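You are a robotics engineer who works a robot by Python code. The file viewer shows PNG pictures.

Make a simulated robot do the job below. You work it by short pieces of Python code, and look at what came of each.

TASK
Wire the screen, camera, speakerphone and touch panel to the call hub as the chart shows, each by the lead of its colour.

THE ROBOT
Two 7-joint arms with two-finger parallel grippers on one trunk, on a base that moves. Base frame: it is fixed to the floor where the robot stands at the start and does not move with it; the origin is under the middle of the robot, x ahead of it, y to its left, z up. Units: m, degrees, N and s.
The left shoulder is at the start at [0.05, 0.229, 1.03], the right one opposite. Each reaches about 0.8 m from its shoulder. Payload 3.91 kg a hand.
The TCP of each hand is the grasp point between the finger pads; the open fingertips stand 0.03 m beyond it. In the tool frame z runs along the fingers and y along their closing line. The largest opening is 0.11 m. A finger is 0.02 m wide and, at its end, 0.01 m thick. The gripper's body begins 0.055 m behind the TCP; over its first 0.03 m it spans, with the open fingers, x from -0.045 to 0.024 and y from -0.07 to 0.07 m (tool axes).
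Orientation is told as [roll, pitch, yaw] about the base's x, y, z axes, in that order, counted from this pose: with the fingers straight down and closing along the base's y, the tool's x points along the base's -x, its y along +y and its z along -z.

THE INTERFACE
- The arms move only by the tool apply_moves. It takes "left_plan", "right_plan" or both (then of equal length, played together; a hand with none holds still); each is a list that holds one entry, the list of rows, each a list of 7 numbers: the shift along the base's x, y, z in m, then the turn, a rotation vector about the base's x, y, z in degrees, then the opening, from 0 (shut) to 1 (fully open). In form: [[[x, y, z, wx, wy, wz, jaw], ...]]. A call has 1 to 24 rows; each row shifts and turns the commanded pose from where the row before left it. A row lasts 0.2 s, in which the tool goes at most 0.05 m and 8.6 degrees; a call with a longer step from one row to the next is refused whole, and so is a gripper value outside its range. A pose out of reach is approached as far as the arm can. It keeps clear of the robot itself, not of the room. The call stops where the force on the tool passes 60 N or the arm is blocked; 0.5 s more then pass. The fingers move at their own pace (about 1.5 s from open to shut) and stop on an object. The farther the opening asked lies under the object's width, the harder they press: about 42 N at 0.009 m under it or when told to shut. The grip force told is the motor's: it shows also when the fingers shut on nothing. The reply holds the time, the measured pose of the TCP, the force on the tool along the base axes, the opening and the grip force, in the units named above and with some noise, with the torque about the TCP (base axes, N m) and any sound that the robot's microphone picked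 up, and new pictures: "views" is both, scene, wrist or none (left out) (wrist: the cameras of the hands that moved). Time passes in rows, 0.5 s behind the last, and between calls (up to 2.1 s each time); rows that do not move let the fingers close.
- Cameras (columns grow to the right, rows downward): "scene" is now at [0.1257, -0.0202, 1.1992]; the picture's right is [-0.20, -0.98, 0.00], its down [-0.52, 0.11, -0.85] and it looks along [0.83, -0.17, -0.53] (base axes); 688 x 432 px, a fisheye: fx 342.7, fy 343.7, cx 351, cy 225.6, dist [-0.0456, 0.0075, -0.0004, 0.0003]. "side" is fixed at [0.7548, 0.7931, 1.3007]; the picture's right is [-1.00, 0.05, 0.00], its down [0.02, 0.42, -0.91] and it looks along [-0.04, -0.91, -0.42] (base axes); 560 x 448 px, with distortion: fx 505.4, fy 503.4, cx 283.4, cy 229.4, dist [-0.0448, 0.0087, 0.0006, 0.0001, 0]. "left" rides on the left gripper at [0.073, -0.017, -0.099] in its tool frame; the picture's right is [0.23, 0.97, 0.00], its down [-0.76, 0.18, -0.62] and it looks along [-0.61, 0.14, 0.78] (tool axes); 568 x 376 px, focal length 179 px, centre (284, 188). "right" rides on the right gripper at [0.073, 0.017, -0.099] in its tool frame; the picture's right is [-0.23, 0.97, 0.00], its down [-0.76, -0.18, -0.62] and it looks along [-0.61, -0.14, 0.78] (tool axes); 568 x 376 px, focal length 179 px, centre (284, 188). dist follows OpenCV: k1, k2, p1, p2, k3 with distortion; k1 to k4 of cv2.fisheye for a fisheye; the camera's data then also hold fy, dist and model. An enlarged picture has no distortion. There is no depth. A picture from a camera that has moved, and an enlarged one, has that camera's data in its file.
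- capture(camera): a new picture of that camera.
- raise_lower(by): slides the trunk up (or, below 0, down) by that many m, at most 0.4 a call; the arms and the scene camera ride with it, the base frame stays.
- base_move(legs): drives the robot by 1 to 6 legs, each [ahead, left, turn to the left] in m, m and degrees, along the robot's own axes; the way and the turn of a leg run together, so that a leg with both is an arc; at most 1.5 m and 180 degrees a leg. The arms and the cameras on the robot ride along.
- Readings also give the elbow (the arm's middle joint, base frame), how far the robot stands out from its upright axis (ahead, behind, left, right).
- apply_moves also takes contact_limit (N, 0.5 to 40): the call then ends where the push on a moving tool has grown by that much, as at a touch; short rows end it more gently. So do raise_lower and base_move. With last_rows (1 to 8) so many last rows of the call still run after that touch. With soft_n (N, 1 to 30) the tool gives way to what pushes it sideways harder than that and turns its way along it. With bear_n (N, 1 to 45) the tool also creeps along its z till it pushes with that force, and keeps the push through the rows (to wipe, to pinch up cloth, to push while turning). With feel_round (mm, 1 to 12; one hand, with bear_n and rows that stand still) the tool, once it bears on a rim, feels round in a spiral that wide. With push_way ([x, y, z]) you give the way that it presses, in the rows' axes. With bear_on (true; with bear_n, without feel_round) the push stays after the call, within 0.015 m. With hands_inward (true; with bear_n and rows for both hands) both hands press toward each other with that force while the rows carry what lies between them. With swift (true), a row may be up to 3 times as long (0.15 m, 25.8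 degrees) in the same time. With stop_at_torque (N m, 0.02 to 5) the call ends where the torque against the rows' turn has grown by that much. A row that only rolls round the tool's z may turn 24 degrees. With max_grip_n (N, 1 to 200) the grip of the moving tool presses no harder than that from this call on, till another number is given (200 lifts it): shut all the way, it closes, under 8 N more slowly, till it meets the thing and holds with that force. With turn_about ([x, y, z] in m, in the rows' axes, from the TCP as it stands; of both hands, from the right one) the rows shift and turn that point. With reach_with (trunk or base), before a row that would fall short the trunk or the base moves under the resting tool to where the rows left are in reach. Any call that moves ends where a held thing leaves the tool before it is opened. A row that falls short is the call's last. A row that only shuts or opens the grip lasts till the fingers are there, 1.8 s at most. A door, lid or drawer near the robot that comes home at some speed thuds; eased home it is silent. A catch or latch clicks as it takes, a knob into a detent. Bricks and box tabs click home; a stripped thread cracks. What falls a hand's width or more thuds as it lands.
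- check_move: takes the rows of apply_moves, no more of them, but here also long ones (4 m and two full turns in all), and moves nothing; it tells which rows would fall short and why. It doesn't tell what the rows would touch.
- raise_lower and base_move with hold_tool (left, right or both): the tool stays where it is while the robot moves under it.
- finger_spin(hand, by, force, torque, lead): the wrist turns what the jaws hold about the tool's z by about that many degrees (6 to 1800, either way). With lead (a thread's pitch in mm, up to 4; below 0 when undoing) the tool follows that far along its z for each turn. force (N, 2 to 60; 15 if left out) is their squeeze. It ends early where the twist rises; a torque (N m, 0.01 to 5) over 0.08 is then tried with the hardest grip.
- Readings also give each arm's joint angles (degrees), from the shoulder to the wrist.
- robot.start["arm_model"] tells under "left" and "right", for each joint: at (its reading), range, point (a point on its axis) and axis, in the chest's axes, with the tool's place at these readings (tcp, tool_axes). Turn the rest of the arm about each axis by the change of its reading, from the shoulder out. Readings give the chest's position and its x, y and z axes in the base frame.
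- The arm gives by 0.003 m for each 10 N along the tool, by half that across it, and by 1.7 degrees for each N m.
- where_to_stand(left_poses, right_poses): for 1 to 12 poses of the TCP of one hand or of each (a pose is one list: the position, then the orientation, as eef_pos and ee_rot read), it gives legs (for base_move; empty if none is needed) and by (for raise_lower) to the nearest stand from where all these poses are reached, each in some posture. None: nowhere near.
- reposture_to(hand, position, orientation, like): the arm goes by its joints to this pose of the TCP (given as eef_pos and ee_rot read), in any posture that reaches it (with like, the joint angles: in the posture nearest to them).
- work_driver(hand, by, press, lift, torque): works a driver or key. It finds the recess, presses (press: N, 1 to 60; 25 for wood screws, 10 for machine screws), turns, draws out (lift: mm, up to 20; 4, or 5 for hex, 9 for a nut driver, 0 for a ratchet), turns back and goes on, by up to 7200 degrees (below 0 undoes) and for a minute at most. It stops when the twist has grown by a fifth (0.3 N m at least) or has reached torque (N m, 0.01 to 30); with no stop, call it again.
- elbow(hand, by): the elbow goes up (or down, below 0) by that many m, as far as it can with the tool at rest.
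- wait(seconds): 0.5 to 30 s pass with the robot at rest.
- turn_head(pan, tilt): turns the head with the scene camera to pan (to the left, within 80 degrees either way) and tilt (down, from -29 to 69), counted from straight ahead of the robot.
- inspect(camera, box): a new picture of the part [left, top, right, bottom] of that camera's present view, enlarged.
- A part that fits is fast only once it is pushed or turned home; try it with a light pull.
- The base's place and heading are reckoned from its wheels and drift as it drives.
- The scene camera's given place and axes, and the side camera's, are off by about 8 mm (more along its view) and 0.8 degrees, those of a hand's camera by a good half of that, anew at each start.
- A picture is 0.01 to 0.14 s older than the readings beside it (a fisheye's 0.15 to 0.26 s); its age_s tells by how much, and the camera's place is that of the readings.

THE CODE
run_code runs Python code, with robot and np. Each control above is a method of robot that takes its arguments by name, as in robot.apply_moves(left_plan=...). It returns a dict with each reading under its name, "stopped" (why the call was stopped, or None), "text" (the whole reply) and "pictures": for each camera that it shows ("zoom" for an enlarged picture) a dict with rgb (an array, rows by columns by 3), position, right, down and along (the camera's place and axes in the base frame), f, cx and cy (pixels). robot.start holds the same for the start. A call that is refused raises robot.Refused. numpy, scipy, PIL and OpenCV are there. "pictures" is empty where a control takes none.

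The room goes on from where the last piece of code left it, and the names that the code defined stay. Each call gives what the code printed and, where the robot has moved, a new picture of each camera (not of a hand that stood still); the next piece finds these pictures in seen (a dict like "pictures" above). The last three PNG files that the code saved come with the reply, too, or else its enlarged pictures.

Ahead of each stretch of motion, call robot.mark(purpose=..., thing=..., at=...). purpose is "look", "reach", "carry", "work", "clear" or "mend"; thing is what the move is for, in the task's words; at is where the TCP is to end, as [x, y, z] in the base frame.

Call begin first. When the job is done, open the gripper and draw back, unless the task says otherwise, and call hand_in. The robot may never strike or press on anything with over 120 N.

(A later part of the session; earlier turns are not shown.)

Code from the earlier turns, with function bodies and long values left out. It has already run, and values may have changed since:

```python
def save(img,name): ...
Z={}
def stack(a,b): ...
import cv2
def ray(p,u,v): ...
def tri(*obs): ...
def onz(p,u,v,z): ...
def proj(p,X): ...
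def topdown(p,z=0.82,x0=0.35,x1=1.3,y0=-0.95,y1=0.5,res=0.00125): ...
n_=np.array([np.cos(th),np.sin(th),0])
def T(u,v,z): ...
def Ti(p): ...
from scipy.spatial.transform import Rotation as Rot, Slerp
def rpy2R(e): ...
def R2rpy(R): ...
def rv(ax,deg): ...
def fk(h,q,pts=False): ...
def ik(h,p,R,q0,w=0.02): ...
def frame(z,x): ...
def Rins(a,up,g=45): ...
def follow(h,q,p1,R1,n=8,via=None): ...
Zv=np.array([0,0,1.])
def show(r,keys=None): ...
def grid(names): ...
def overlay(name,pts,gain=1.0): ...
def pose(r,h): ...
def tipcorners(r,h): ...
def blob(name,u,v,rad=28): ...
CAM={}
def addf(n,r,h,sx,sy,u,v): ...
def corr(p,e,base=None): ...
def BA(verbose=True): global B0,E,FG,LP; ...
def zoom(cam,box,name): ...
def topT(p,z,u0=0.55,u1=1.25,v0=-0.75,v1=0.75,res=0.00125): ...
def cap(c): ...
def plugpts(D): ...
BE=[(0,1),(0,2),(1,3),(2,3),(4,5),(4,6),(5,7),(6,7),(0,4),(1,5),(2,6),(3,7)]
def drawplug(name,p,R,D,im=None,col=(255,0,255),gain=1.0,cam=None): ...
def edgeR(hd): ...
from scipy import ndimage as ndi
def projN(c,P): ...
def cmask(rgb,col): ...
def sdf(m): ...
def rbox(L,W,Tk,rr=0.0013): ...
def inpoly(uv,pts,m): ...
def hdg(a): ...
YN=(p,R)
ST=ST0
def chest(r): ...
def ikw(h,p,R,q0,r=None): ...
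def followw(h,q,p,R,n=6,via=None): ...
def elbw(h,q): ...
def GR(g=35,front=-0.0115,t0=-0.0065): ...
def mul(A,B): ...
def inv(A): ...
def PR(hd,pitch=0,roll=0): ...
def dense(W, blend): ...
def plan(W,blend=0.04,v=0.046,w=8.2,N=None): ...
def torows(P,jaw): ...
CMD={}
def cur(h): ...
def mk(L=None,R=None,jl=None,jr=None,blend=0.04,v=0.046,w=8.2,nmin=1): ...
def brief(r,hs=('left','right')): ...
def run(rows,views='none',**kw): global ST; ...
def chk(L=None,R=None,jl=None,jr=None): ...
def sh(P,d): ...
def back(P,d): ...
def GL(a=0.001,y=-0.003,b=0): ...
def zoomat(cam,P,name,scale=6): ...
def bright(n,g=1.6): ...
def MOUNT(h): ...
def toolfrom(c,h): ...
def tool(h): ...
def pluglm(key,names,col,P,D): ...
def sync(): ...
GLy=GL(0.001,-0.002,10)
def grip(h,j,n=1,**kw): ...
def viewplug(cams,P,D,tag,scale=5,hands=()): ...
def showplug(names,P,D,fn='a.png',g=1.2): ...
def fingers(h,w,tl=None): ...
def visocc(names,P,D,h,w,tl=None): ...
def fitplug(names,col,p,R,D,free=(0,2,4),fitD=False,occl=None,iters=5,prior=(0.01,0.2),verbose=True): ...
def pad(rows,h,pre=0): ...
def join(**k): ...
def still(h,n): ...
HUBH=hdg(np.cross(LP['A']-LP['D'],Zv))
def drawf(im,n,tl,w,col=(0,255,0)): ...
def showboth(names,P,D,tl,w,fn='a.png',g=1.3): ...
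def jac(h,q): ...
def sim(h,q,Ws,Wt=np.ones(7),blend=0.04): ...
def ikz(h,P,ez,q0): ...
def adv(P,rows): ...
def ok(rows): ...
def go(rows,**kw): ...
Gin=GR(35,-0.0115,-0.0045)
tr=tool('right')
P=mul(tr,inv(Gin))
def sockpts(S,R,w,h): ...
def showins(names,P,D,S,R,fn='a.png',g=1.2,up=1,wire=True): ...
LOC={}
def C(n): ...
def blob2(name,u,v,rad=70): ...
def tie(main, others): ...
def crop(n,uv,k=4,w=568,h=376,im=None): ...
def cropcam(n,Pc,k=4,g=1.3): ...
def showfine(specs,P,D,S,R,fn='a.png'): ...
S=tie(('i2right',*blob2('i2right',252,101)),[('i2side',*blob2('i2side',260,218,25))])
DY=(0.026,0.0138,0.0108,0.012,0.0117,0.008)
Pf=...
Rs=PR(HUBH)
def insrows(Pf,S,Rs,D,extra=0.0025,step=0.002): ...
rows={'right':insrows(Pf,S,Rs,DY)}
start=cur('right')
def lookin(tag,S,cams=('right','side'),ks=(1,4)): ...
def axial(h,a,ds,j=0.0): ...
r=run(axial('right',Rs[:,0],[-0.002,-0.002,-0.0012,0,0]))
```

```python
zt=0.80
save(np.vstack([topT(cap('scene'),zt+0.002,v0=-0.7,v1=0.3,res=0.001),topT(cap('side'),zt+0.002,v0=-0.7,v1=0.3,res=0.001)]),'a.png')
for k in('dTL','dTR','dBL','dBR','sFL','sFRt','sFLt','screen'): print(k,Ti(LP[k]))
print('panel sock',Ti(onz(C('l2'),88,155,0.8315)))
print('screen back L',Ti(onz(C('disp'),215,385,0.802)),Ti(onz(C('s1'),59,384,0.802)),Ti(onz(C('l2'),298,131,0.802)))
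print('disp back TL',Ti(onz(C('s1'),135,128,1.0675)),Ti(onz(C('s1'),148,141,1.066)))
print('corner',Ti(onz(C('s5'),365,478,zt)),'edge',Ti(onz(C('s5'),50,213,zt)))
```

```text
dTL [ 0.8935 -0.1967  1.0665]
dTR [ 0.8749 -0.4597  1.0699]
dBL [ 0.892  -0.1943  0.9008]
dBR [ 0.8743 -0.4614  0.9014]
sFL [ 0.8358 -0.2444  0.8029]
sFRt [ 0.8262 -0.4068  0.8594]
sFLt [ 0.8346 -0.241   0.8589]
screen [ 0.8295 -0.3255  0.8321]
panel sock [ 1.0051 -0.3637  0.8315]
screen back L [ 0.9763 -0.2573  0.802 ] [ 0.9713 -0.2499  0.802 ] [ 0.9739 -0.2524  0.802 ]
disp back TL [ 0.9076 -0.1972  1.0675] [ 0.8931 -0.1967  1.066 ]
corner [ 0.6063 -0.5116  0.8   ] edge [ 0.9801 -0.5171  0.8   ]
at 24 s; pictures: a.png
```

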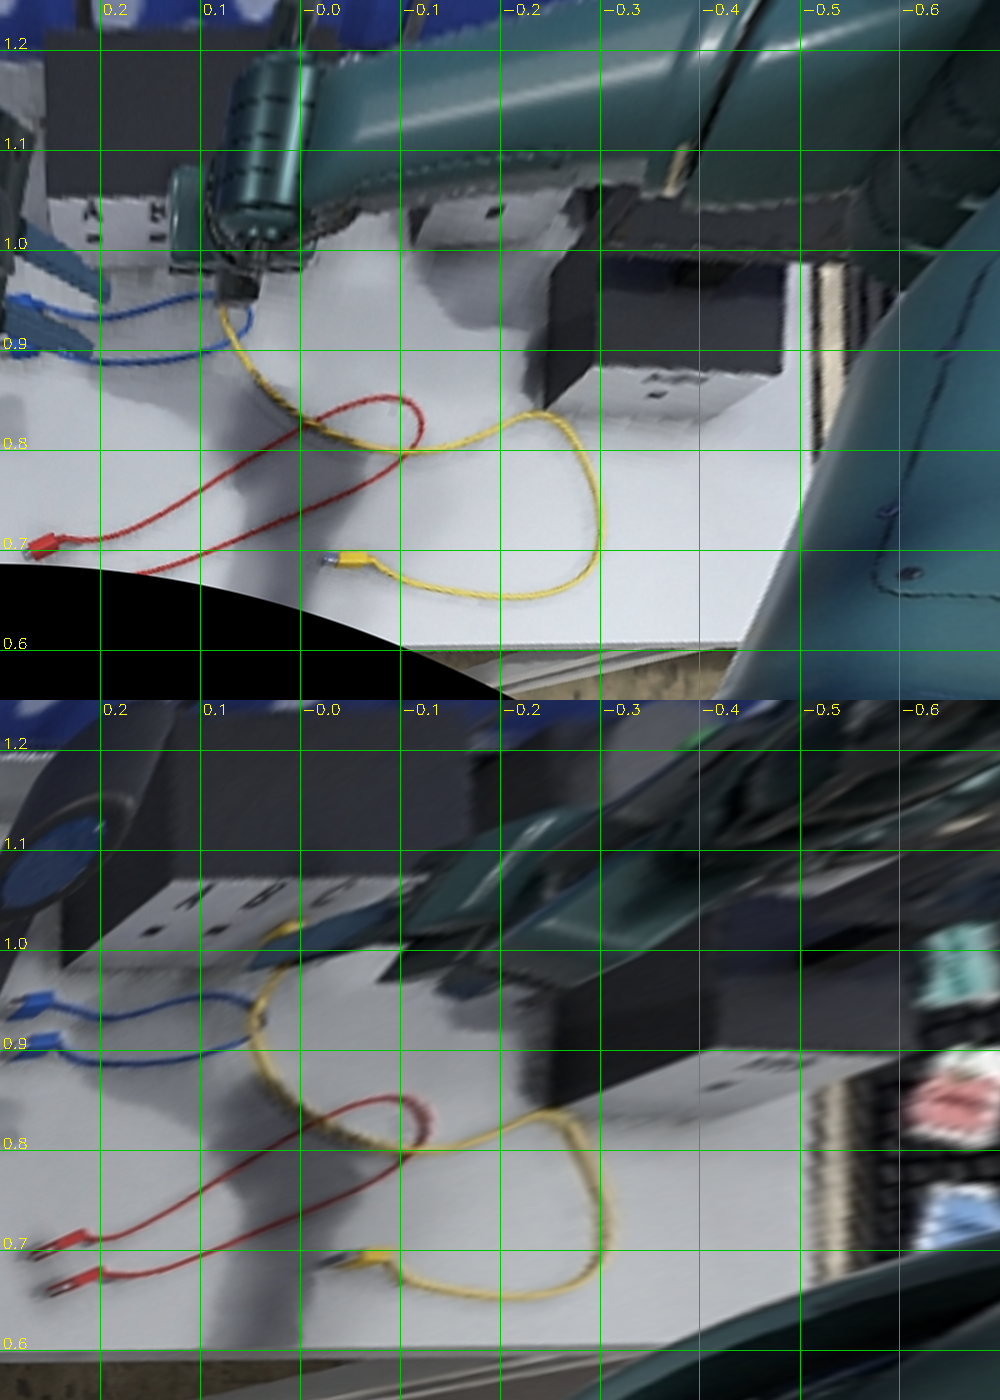

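```python
LP['panel']=T(1.0051,-0.3637,0.8315)
SH=-3.8
SCR0=(T(0.900,-0.330,0.80),PR(SH))   # screen frame: base centre on the table
Rg=frame([0,-0.5,-0.866],[0,-1,0]);GS=(np.array([-0.0085,-0.009,0.234])-0.03*Rg[:,2],Rg)
SCR1=(T(0.715,-0.432,0.80),PR(80))
Rs0=mul(SCR0,GS);Rs1=mul(SCR1,GS);print(Ti(Rs0[0]),Ti(Rs1[0]))
c0=cur('right')
W1=[back(c0,0.07),(T(0.86,-0.06,1.13),rv(Zv,-55)@PR(0)@GR(32)[1]),back(Rs0,0.11),back(Rs0,0.06)]
q=np.array(ST['right_joint angles']);q1=sim('right',q,W1,blend=0.08);print(q1,elbw('right',q1[0]))
W2=[Rs0,sh(Rs0,[0,0,0.025]),sh(Rs0,T(-0.05,-0.01,0.03)),sh(Rs1,[0,0,0.03]),Rs1];q2=sim('right',q1[0],W2);print(q2,elbw('right',q2[0]))
HO=(T(0.83,0.08,0.93),PR(15,0,35));Rho=mul(HO,GR());Lho=mul(HO,GLy)
Rw=sh(back(Rho,0.1),T(-0.04,-0.2,0.1))
q3=sim('right',q2[0],[back(Rs1,0.08),Rw]);print(q3,elbw('right',q3[0]))
q4=sim('right',q3[0],[back(Rho,0.14),Rho]);print(q4,elbw('right',q4[0]))
Rp=mul((LP['panel']-0.02*n_,PR(1)),Gin);q5=sim('right',q4[0],[sh(Rp,T(-0.05,0.08,0.04)),Rp]);print(q5,elbw('right',q5[0]))
qh=ikz('left',Lho,1.03,[75,30,-78,105,-95,50,-98]);print(qh.round())
Lg=mul(YN,GL(0.001,-0.002,10));ql=sim('left',qh,[sh(Lg,[0,0,0.06]),sh(Lg,[0,0,0.03])]);print(ql,elbw('left',ql[0]))
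```

```text
[ 0.8919 -0.3234  1.06  ] [ 0.7076 -0.4393  1.06  ]
(array([ 122.9705,   40.9497, -125.1445,   58.4436,  -92.5841,   99.9837,  101.4837]), np.float64(11.331707015251354), np.float64(48.70000000000011)) [ 0.6017 -0.2397  1.2517]
(array([ 152.9801,  105.8994, -118.5217,   93.8661, -103.5776,   93.4566,   -1.3535]), np.float64(15.016319544843483), np.float64(92.45948603750372)) [ 0.3682 -0.353   1.0632]
(array([ 158.1195,  102.8464, -126.2141,  111.8002,  -61.3408,   84.0663,   17.8049]), np.float64(7.734323253014168), np.float64(84.06627373365582)) [ 0.3818 -0.3558  1.0743]
(array([ 118.8128,   51.2414, -136.3027,  122.2104, -112.0483,   15.4657,   81.6164]), np.float64(2.6897604323126245), np.float64(14.692306569195312)) [ 0.5767 -0.2821  1.2142]
(array([  95.2048,   57.1004, -130.2496,   53.476 ,  -51.525 ,   29.9719,  -20.3975]), np.float64(-10.946401198914117), np.float64(13.15382928020904)) [ 0.5719 -0.301   1.1317]
[  69.   23.  -75.   88.  -80.   47. -120.]
(array([  75.6645,  -16.8809,  -91.1935,   74.7921, -105.5129,   79.4104,    8.6763]), np.float64(6.119125429748429), np.float64(43.60105707683836)) [0.6689 0.3004 1.0558]
at 24 s; pictures: none, as the robot has not moved
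```

```python
def armpts(h,q):
    c,A=np.array(ST['chest position']),rv(Zv,-25.0);p,R,P=fk(h,q,1);return [A@P[i]+c for i in(1,3,5)]+[A@p+c]
def clear(h,q,S):
    s,e,w,t=armpts(h,q);out=[]
    for a,b,rad in((s,e,0.06),(e,w,0.052),(w,w+(t-w)*0.5,0.05)):
        P=np.array([a+(b-a)*k for k in np.linspace(0,1,15)]);L=(P-S[0])@S[1]-np.array([-0.008,0,0.184]);d=np.linalg.norm(np.maximum(np.abs(L)-[0.008,0.133,0.085],0),axis=1);out.append(round(d.min()-rad,3))
    return out
for ez in (1.04,1.08,1.12,1.16):
    qh_=ikz('right',Rho,ez,[70,45,-80,120,-120,60,70]);q5=sim('right',qh_,[sh(Rp,T(-0.05,0.08,0.04)),Rp]);qw=sim('right',qh_,[back(Rho,0.14),Rw])
    print(ez,qh_.round(),'panel',q5[0].round(),round(q5[1]),round(q5[2]),elbw('right',q5[0]).round(2),clear('right',q5[0],SCR1),'wait',qw[0].round(),round(qw[1]),elbw('right',qw[0]).round(2),clear('right',qw[0],SCR1))
```

```text
1.04 [  58.   58.  -64.  122. -110.   50.   58.] panel [ 61.  59. -63.  53. -95.  48. -12.] 22 48 [ 0.55 -0.31  1.05] [np.float64(0.049), np.float64(0.034), np.float64(0.036)] wait [ 68. 103. -51. 112. -46.  69.   6.] 12 [ 0.34 -0.36  1.16] [np.float64(0.202), np.float64(0.12), np.float64(0.142)]
1.08 [  72.   61.  -81.  122. -109.   42.   62.] panel [ 70.  61. -81.  53. -86.  43. -12.] 22 42 [ 0.55 -0.31  1.07] [np.float64(0.045), np.float64(0.034), np.float64(0.036)] wait [ 87. 101. -67. 112. -50.  72.  10.] 12 [ 0.35 -0.36  1.14] [np.float64(0.187), np.float64(0.112), np.float64(0.142)]
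1.12 [  88.   60.  -99.  122. -108.   34.   66.] panel [  80.   61. -100.   53.  -75.   38.  -13.] 22 34 [ 0.56 -0.31  1.1 ] [np.float64(0.047), np.float64(0.034), np.float64(0.036)] wait [108. 100. -84. 112. -54.  75.  12.] 12 [ 0.36 -0.36  1.12] [np.float64(0.176), np.float64(0.105), np.float64(0.142)]
1.16 [ 103.   58. -117.  122. -108.   26.   71.] panel [  88.   59. -115.   53.  -64.   34.  -16.] 21 26 [ 0.56 -0.31  1.11] [np.float64(0.054), np.float64(0.034), np.float64(0.036)] wait [ 128.  100. -101.  112.  -57.   78.   14.] 12 [ 0.37 -0.36  1.1 ] [np.float64(0.165), np.float64(0.098), np.float64(0.142)]
at 24 s; pictures: none, as the robot has not moved
```

```python
robot.mark(purpose='clear',thing='yellow lead',at=list(back(c0,0.07)[0]))
r=grip('right',0.22)
robot.mark(purpose='reach',thing='screen',at=list(Rs0[0]))
r=go(mk(None,W1,jr=lambda s:0.22 if s<0.3 else 0.42,blend=[0.03,0.08,0.03]))
zoomat('right',T(0.892,-0.33,1.068),'t1',2);zoomat('scene',T(0.892,-0.33,1.06),'t2',3);zoomat('side',T(0.892,-0.33,1.06),'t3',5)
def drawscreen(n,S,g=1.6):
    im=np.ascontiguousarray(Z[bright(n,g)]['rgb'])
    for B in (np.array([[x,y,z] for x in(-.016,0) for y in(-.132,.132) for z in(.101,.268)]),np.array([[x,y,z] for x in(-.069,.069) for y in(-.0825,.0825) for z in(.003,.059)])):
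        Pw=S[0]+B@S[1].T;uv=projN(C(n),Pw)
        for i,j in BE:
            if np.abs(uv[[i,j]]).max()<1e4 and ((Pw[[i,j]]-C(n)['position'])@C(n)['along']).min()>0.01: cv2.line(im,tuple((uv[i]*16).astype(int)),tuple((uv[j]*16).astype(int)),(255,0,255),1,cv2.LINE_AA,4)
    Z['o'+n]=dict(rgb=im);return 'o'+n
save(grid([drawscreen('t1',SCR0),drawscreen('t3',SCR0)]),'a.png');save(Z[drawscreen('t2',SCR0)]['rgb'],'b.png')
zoomat('side',LP['C'],'t4',6);save(cropcam('t4',LP['C']-0.02*n_,3)['rgb'],'c.png')
```

```text
right [0.941  0.0831 0.8537] F [-0.7  0.  -0.3] w 0.0237 g 0.0 q [  97.   20. -123.   85. -121.   49.   84.] elb [ 0.69 -0.14  1.15]  err [-0.4 -0.8  1.2] mm [ 0.2 -0.1  0.1] deg
t 24.5 stopped: None ["right joints allow a turn about the tool's z of: [130.0, -270.0]"]
right [ 0.8956 -0.2943  1.1104] F [-0.3 -0.8 -0.6] w 0.0458 g 0.0 q [ 122.   41. -124.   59.  -94.  100.  102.] elb [ 0.6  -0.24  1.25]  err [ 1.7 -0.8 -1.5] mm [-0.  -0.3  0.2] deg
t 28.7 stopped: None ["right joints allow a turn about the tool's z of: [70.0, -270.0]"]
cell 568 445
at 29 s; pictures: scene, right, side, a.png, b.png, c.png
```

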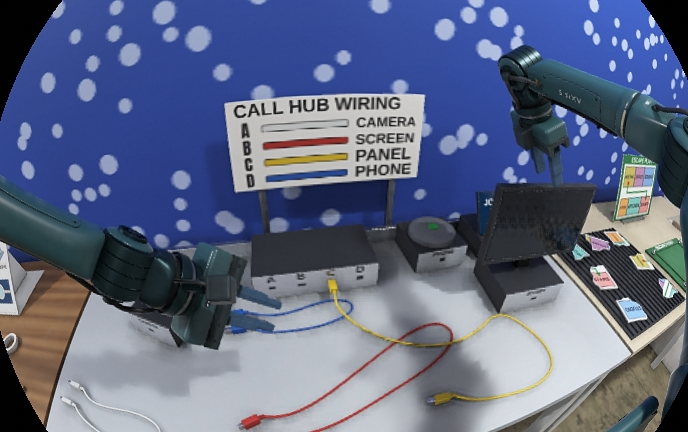

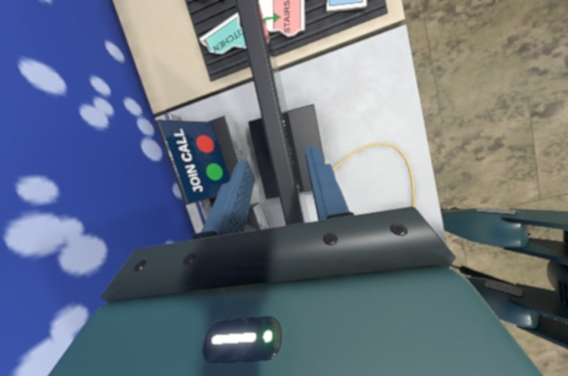

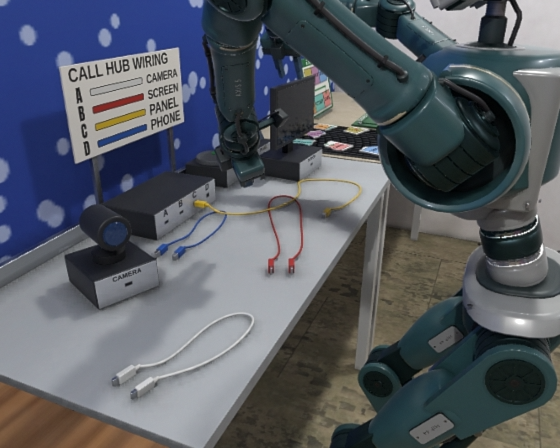

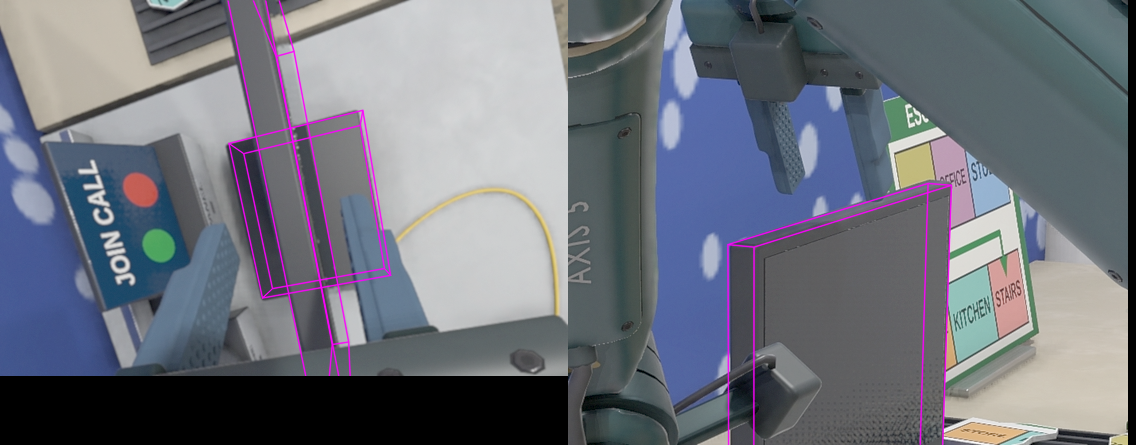

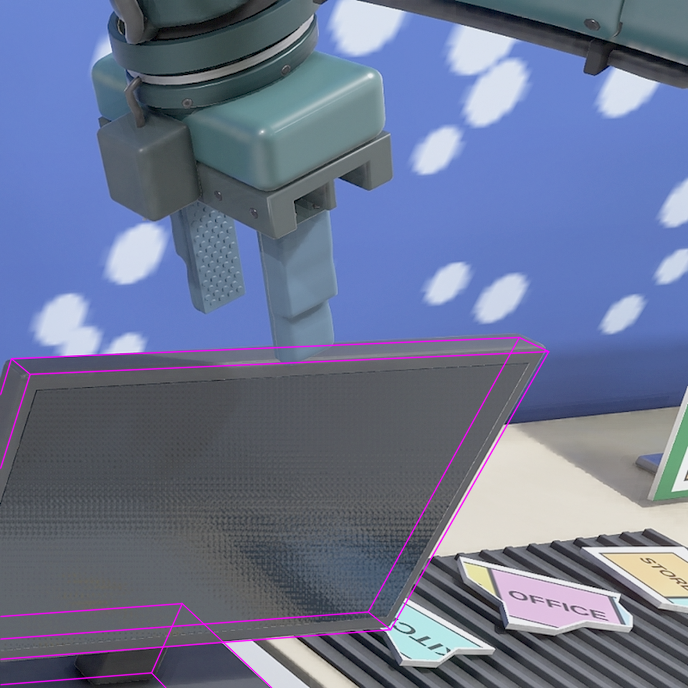

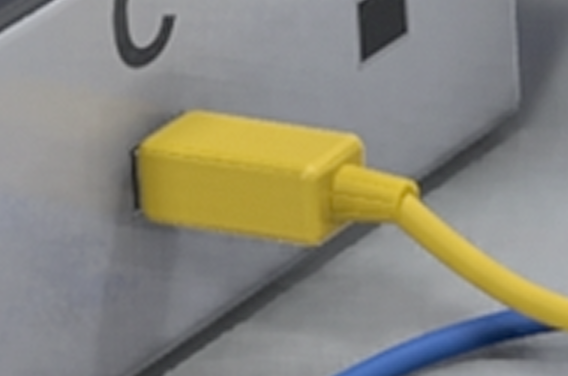

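```python
robot.mark(purpose='reach',thing='screen',at=list(Rs0[0]))
r=go(mk(None,[Rs0],v=0.025))
r=grip('right',0.0)
robot.mark(purpose='carry',thing='screen',at=list(Rs1[0]))
r=go(mk(None,[sh(Rs0,[0,0,0.028])],v=0.012));print(r['right_moment'])
zoomat('scene',T(0.88,-0.33,0.95),'t2',2);zoomat('side',T(0.88,-0.33,0.87),'t3',5)
Sx=mul(cur('right'),inv(GS));save(grid([drawscreen('t2',Sx),drawscreen('t3',Sx)]),'a.png')
```

```text
right [ 0.8923 -0.3249  1.0586] F [ 0.6  0.4 -0.6] w 0.0458 g 0.0 q [ 119.   45. -127.   60.  -94.   93.  102.] elb [ 0.6  -0.26  1.23]  err [ 0.4 -1.5 -1.4] mm [-0.  -0.3  0.2] deg
t 30.0 stopped: None ["right joints allow a turn about the tool's z of: [70.0, -270.0]"]
right [ 0.8925 -0.3249  1.0586] F [-0.3 -1.2  1.4] w 0.018 g 42.2 q [ 119.   45. -127.   61.  -94.   93.  102.] elb [ 0.6  -0.25  1.23]  err [ 0.6 -1.5 -1.4] mm [-0.3 -0.2  0.6] deg
t 30.7 stopped: None ["right joints allow a turn about the tool's z of: [70.0, -270.0]"]
right [ 0.892  -0.3256  1.0877] F [  0.4   0.2 -25.8] w 0.0179 g 42.3 q [ 121.   44. -126.   58.  -94.   97.  100.] elb [ 0.6  -0.25  1.24]  err [ 0.1 -2.2 -0.3] mm [0.2 0.3 0.2] deg
t 32.8 stopped: None ["right joints allow a turn about the tool's z of: [70.0, -270.0]"]
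[0.07, 0.11, 0.0]
cell 688 688
at 33 s; pictures: scene, right, side, a.png
```

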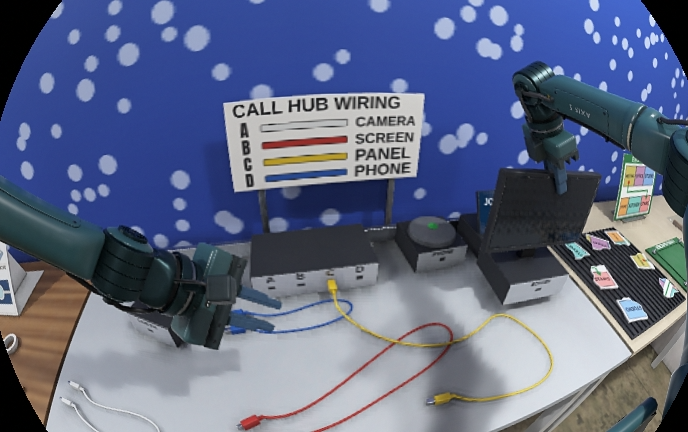

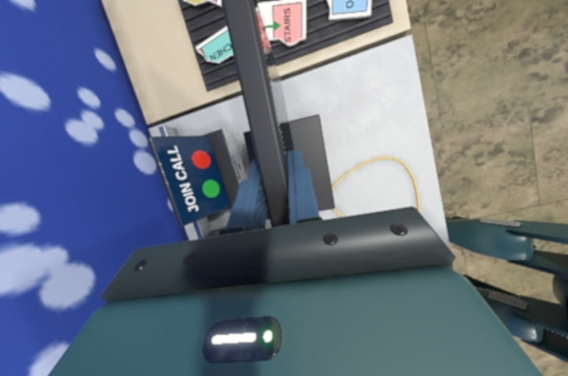

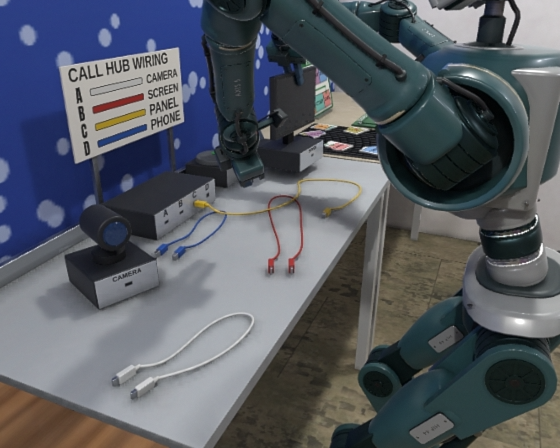

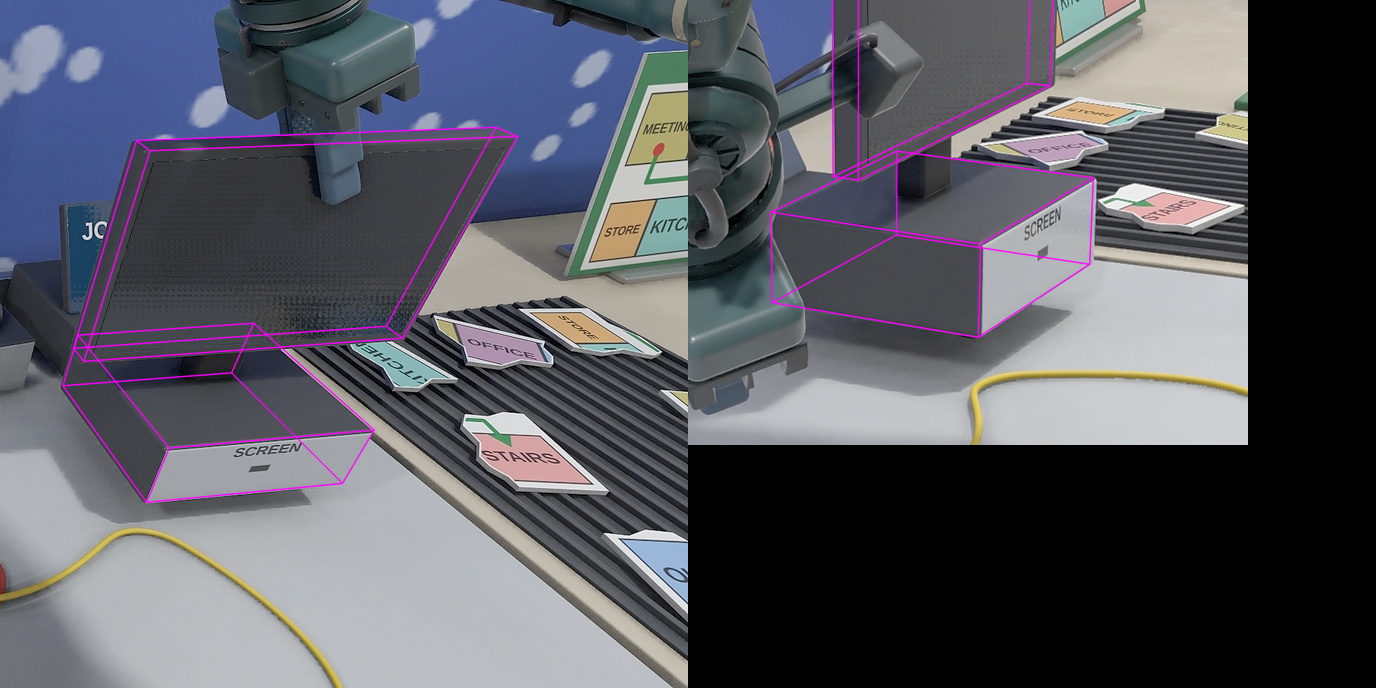

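```python
robot.mark(purpose='carry',thing='screen',at=list(Rs1[0]))
r=go(mk(None,[sh(Rs0,T(-0.045,-0.015,0.03)),sh(Rs1,[0,0,0.03]),sh(Rs1,[0,0,0.008])],blend=[0.03,0.012],v=0.025,w=5.5))
zoomat('scene',SCR1[0]+[0,0,0.1],'t2',2);Sx=mul(cur('right'),inv(GS));save(Z[drawscreen('t2',Sx)]['rgb'],'a.png')
```

```text
right [ 0.7078 -0.4409  1.0684] F [ -0.1   0.2 -24.2] w 0.0179 g 42.1 q [ 143.  104. -111.   93. -100.   92.   -0.] elb [ 0.36 -0.36  1.08]  err [ 0.2 -1.6  0.4] mm [ 0.2  0.3 -0.1] deg
t 37.0 stopped: None ["right joints allow a turn about the tool's z of: [170.0, -170.0]"]
at 37 s; pictures: scene, right, side, a.png
```

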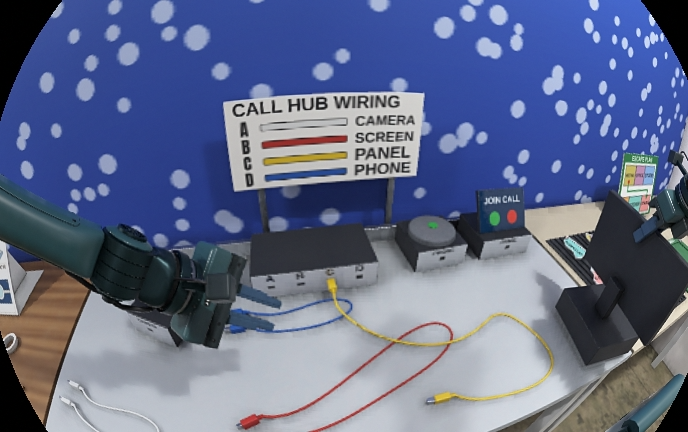

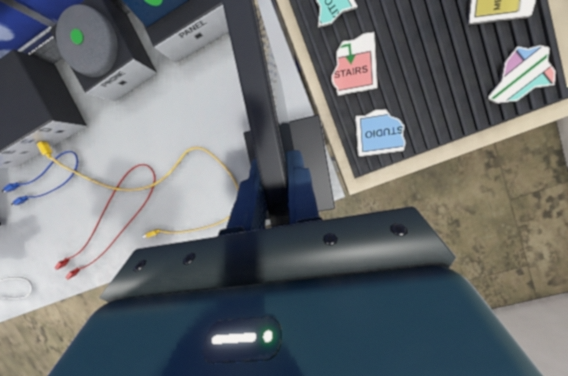

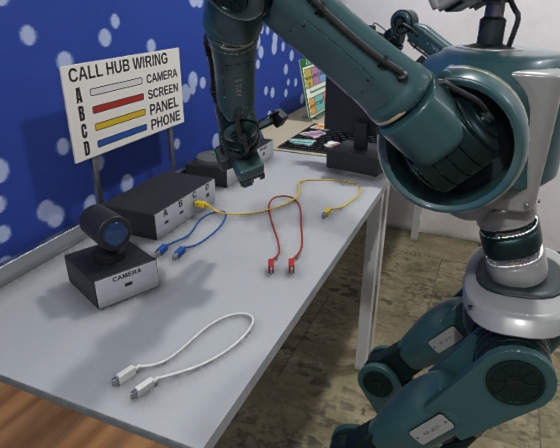

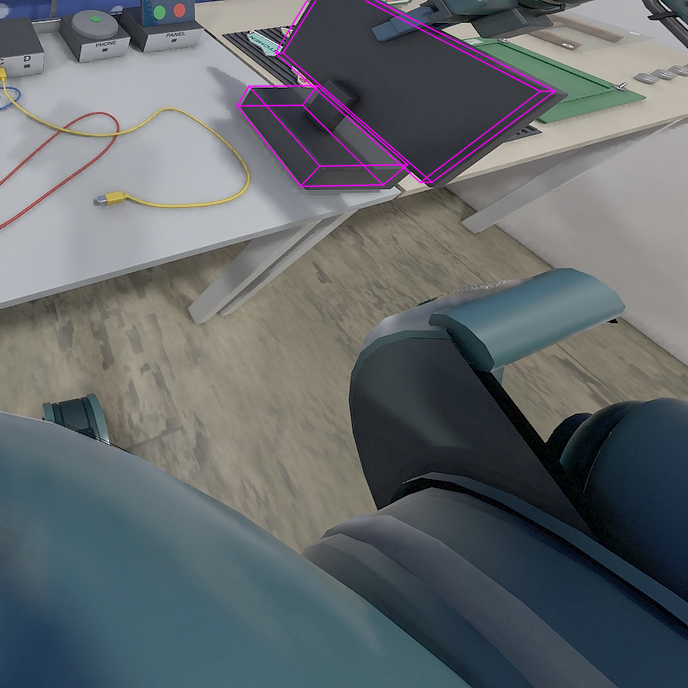

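```python
robot.mark(purpose='carry',thing='screen',at=list(Rs1[0]))
r=run(axial('right',Zv,[-0.002,-0.002,-0.002,-0.002,-0.0015,0,0]))
```

```text
right [ 0.706 -0.44   1.061] F [ -0.6   0.3 -23.3] w 0.0179 g 42.0 q [ 142.  105. -111.   94. -101.   91.   -0.] elb [ 0.36 -0.35  1.07]  err [-1.6 -0.7  2.5] mm [ 0.2 -0.  -0.3] deg
t 38.4 stopped: None ["right joints allow a turn about the tool's z of: [170.0, -170.0]"]
at 38 s; pictures: scene, right, side
```

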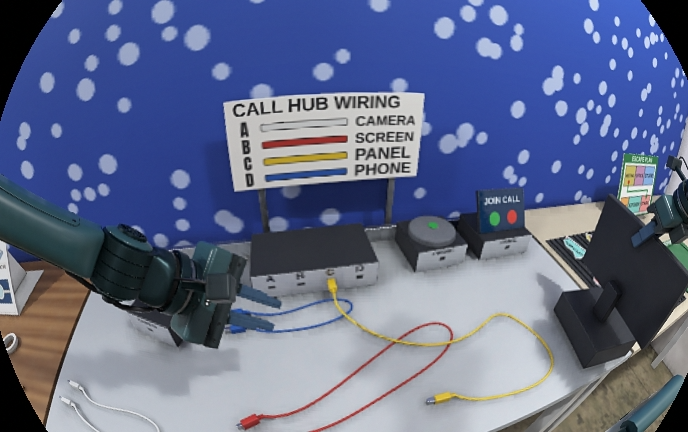

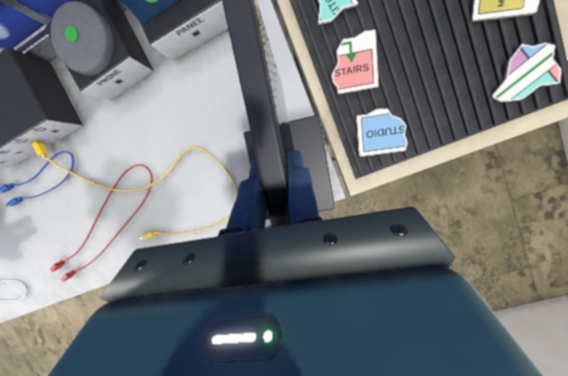

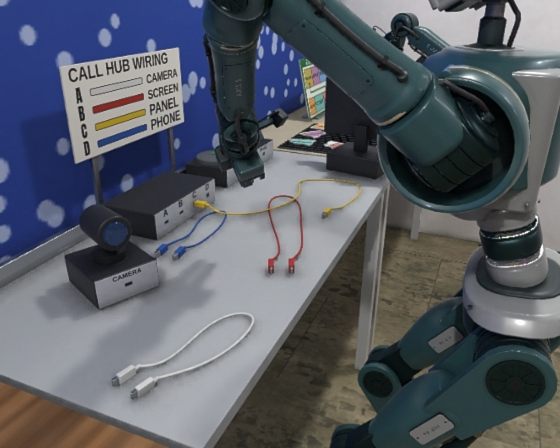

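```python
r=run(axial('right',Zv,[-0.002,-0.002,-0.0015,0,0]));print(r['right_moment'])
```

```text
right [ 0.7062 -0.4388  1.0597] F [  1.2  -0.6 -12.2] w 0.0179 g 42.1 q [ 142.  105. -111.   94. -101.   90.   -0.] elb [ 0.36 -0.36  1.07]  err [-1.4  0.5  6.7] mm [-0.1 -0.3 -0.2] deg
t 39.5 stopped: None ["right joints allow a turn about the tool's z of: [170.0, -170.0]"]
[0.18, 0.41, 0.07]
at 40 s; pictures: scene, side
```

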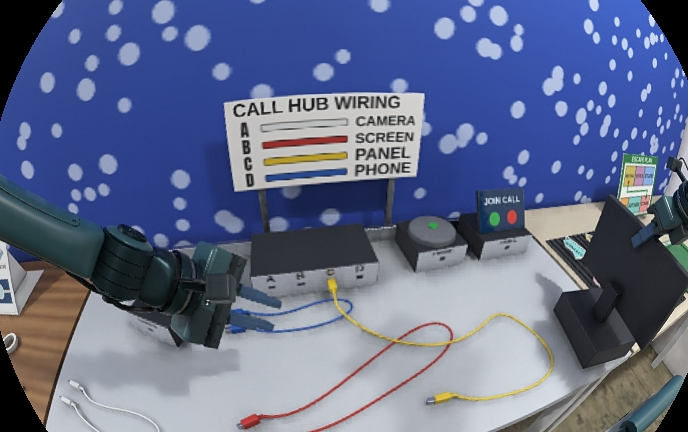

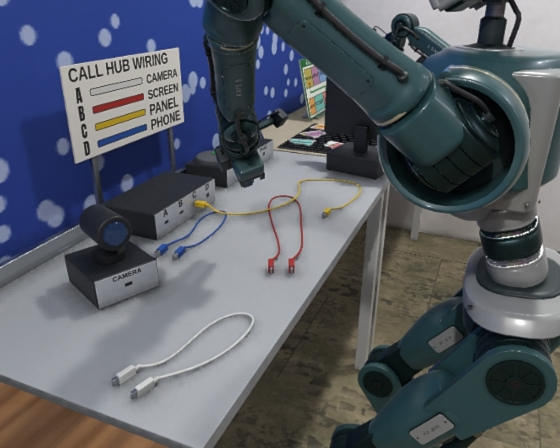

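```python
robot.mark(purpose='clear',thing='screen',at=list(back(Rs1,0.085)[0]))
r=grip('right',0.42)
r=go(mk(None,[back(cur('right'),0.095)],v=0.04))
HO=(T(0.83,0.08,0.93),PR(15,0,35));Rho=mul(HO,Gin);Lho=mul(HO,GLy)
Rw=sh(back(Rho,0.1),T(-0.02,-0.17,0.06))
qh_=ikz('right',Rho,1.10,[70,45,-80,120,-120,60,70]);qRw=sim('right',qh_,[back(Rho,0.14),Rw])[0];print(qRw.round(),Ti(Rw[0]))
q0=np.array(ST['right_joint angles'])
for s in np.linspace(0,1,7):
    q=q0+(qRw-q0)*s;pts=armpts('right',q);print(Ti(pts[3]+(pts[3]-pts[2])*0.16).round(3),Ti(pts[1]).round(2),clear('right',q,SCR1))
zoomat('scene',YN[0],'y2',6);zoomat('side',YN[0],'y2s',6)
YN=fitplug(['y2','y2s'],'y',LP['YN']+YN[1][:,0]*0.013,YN[1],DY,free=(0,2,4),prior=(0.01,0.1))[:2];YN[0][2]=0.8068;print(Ti(YN[0]),hdg(YN[1][:,0]))
showplug(['y2','y2s'],YN,DY)
GLy=GL(0.001,-0.0025,10);Lg=mul(YN,GLy);Lpre=sh(Lg,[0,0,0.035])
qh=ikz('left',Lho,1.03,[75,30,-78,105,-95,50,-98]);qLp=sim('left',qh,[sh(Lg,[0,0,0.07]),Lpre])[0];print(qLp.round())
q0=np.array(ST['left_joint angles'])
for s in np.linspace(0,1,9):
    q=q0+(qLp-q0)*s;pts=armpts('left',q);print(Ti(pts[3]+(pts[3]-pts[2])*0.16).round(3),Ti(pts[2]).round(2),Ti(pts[1]).round(2))
```

```text
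right [ 0.7058 -0.44    1.0563] F [-0.5 -0.3  0.7] w 0.0459 g 0.0 q [ 141.  105. -111.   94. -100.   90.   -1.] elb [ 0.36 -0.36  1.08]  err [-1.8 -0.7  3.3] mm [ 0.  -0.2 -0.3] deg
t 42.3 stopped: None ["right joints allow a turn about the tool's z of: [170.0, -170.0]"]
right [ 0.6594 -0.4357  1.1368] F [-0.  -0.2  0.6] w 0.0459 g 0.1 q [143. 103. -96.  94. -99. 106.  -1.] elb [ 0.36 -0.36  1.09]  err [-1.4 -4.6  1.5] mm [ 0.1 -0.3 -0.3] deg
t 43.4 stopped: None ["right joints allow a turn about the tool's z of: [170.0, -170.0]"]
[ 93.  98. -79. 115. -55.  64.  11.] [ 0.7341 -0.1709  1.0735]
[ 0.676 -0.437  1.109] [ 0.36 -0.36  1.09] [np.float64(0.167), np.float64(0.121), np.float64(0.099)]
[ 0.703 -0.398  1.105] [ 0.36 -0.36  1.1 ] [np.float64(0.171), np.float64(0.118), np.float64(0.094)]
[ 0.725 -0.353  1.098] [ 0.36 -0.36  1.1 ] [np.float64(0.173), np.float64(0.113), np.float64(0.093)]
[ 0.741 -0.303  1.087] [ 0.36 -0.36  1.11] [np.float64(0.174), np.float64(0.108), np.float64(0.1)]
[ 0.749 -0.252  1.075] [ 0.36 -0.36  1.12] [np.float64(0.174), np.float64(0.103), np.float64(0.114)]
[ 0.751 -0.201  1.063] [ 0.36 -0.36  1.13] [np.float64(0.172), np.float64(0.099), np.float64(0.132)]
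[ 0.747 -0.153  1.053] [ 0.37 -0.36  1.13] [np.float64(0.169), np.float64(0.095), np.float64(0.138)]
fit median mm 0.29 n [71, 29] d [-0.03  0.    1.58] [ 0.   -7.28  0.  ] 
[ 0.6879 -0.0361  0.8068] 89.8498301439585
cell 688 688
[  79.  -17.  -92.   74. -101.   78.    1.]
[0.785 0.192 0.958] [0.72 0.33 1.11] [0.6  0.52 1.32]
[0.815 0.158 0.944] [0.73 0.29 1.1 ] [0.63 0.49 1.3 ]
[0.834 0.122 0.929] [0.74 0.24 1.09] [0.66 0.46 1.27]
[0.84  0.086 0.913] [0.74 0.19 1.07] [0.67 0.44 1.24]
[0.834 0.052 0.896] [0.73 0.15 1.06] [0.69 0.41 1.21]
[0.815 0.023 0.877] [0.72 0.1  1.06] [0.69 0.38 1.17]
[ 0.783 -0.001  0.86 ] [0.71 0.07 1.06] [0.69 0.35 1.14]
[ 0.74  -0.021  0.846] [0.7  0.03 1.06] [0.68 0.33 1.1 ]
[ 0.688 -0.035  0.839] [0.69 0.   1.06] [0.67 0.3  1.07]
at 43 s; pictures: scene, right, side, a.png
```

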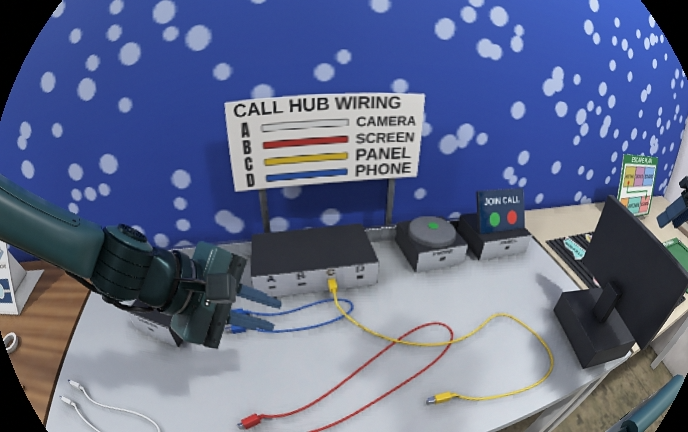

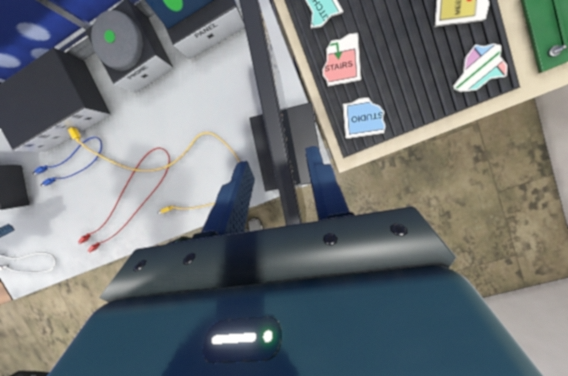

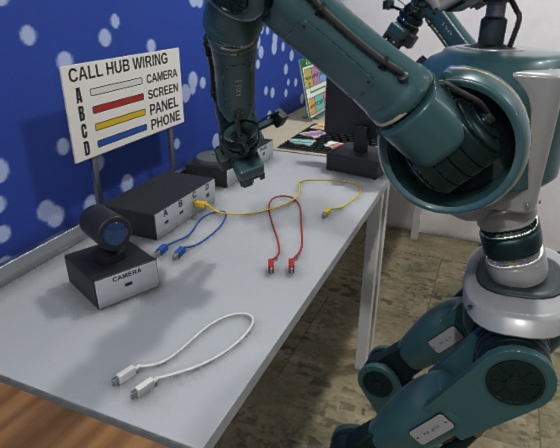

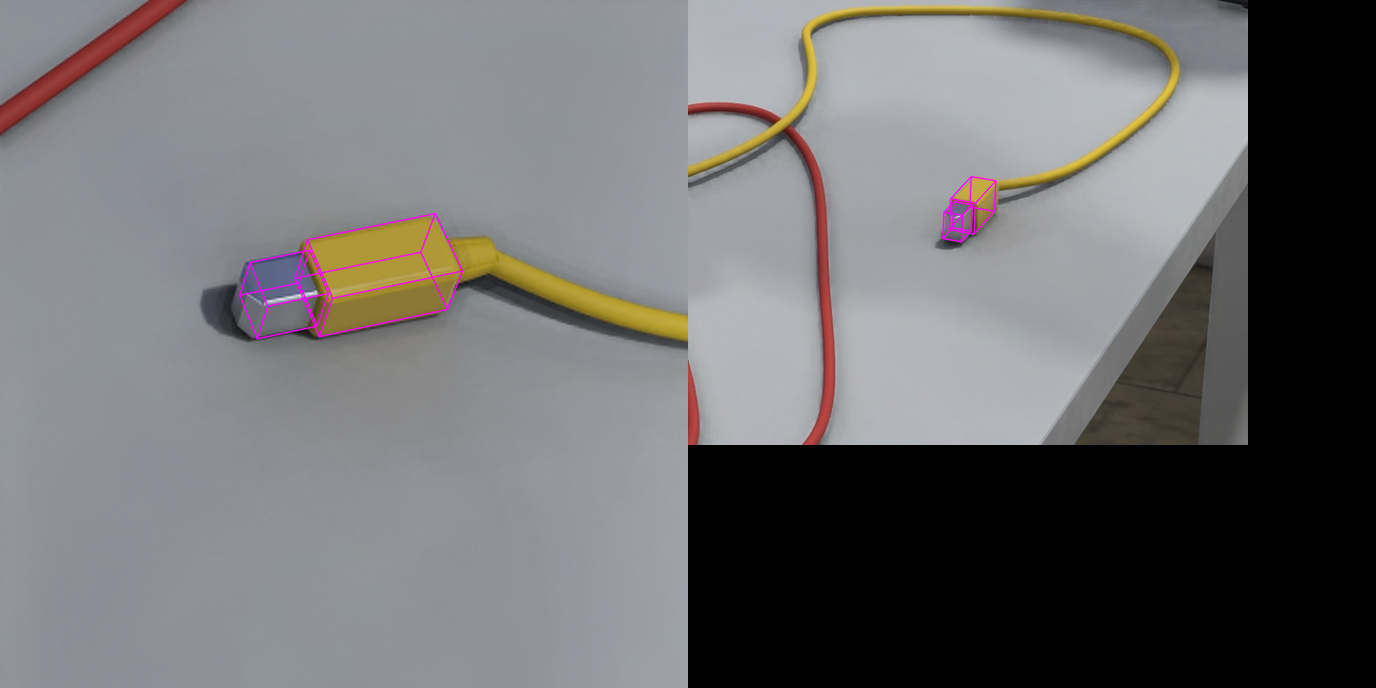

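```python
def repo(h,P,like):
    global ST
    r=robot.reposture_to(hand=h,position=[float(x) for x in P[0]],orientation=[float(x) for x in R2rpy(P[1])],like=[float(x) for x in like]);ST=r;CMD[h]=P;brief(r,[h]);return r
# panel and phone, now in the open
zoomat('scene',LP['panel'],'n1',5);zoomat('right',LP['panel'],'n2',4);zoomat('scene',LP['phone'],'n3',5);zoomat('right',LP['phone'],'n4',4)
Lpre=sh(Lg,[0,0,0.055]);qLp=sim('left',qh,[sh(Lg,[0,0,0.08]),Lpre])[0]
robot.mark(purpose='reach',thing='yellow lead',at=list(Rw[0]))
r=repo('right',Rw,qRw)
robot.mark(purpose='reach',thing='yellow lead',at=list(Lg[0]))
r=repo('left',Lpre,qLp)
def relpick(P,D,col,tag,h='left'):
    # plug pose from the hand camera, expressed against the commanded tool pose
    zoomat(h,P[0]-0.01*P[1][:,0],tag,6);tl=toolfrom(Z[tag],h);M=mul(cur(h),inv(tl))
    P0=mul(inv(M),P);Pf=fitplug([tag],col,*P0,D,free=(0,2,4),prior=(0.01,0.1),occl=fingers(h,0.021,tl))[:2]
    showplug([tag],Pf,D);Pn=mul(M,Pf);print('pick',Ti(Pn[0]),round(hdg(Pn[1][:,0]),1),'tool off',(Ti(tl[0]-cur(h)[0])*1000).round(1));return Pn
YN2=relpick(YN,DY,'y','p2')
save(grid([bright('n1',1.2),bright('n2',1.2)]),'b.png')
```

```text
right [ 0.7344 -0.1706  1.0724] F [-0.1 -0.  -0.2] w 0.0459 g 0.1 q [ 92.  98. -78. 116. -56.  64.  11.] elb [ 0.37 -0.36  1.13]  err [ 0.3  0.3 -1.1] mm [-0.3 -0.1 -0.1] deg
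t 45.9 stopped: None []
left [ 0.6889 -0.0287  0.8883] F [ 1.4 -0.3 -0.1] w 0.0205 g 0.0 q [ 82. -17. -92.  75. -98.  78.   1.] elb [0.67 0.3  1.09]  err [ 1.   1.2 -0.5] mm [-0.1  0.2  0.1] deg
t 48.4 stopped: None []
fit median mm 0.09 n [90] d [ 2.53  0.   -0.67] [ 0.  -0.8  0. ] 
cell 568 376
pick [ 0.6872 -0.0336  0.8068] 89.0 tool off [ 1.3 -0.3 -0.1]
cell 688 688
at 48 s; pictures: scene, right, left, side, a.png, b.png
```

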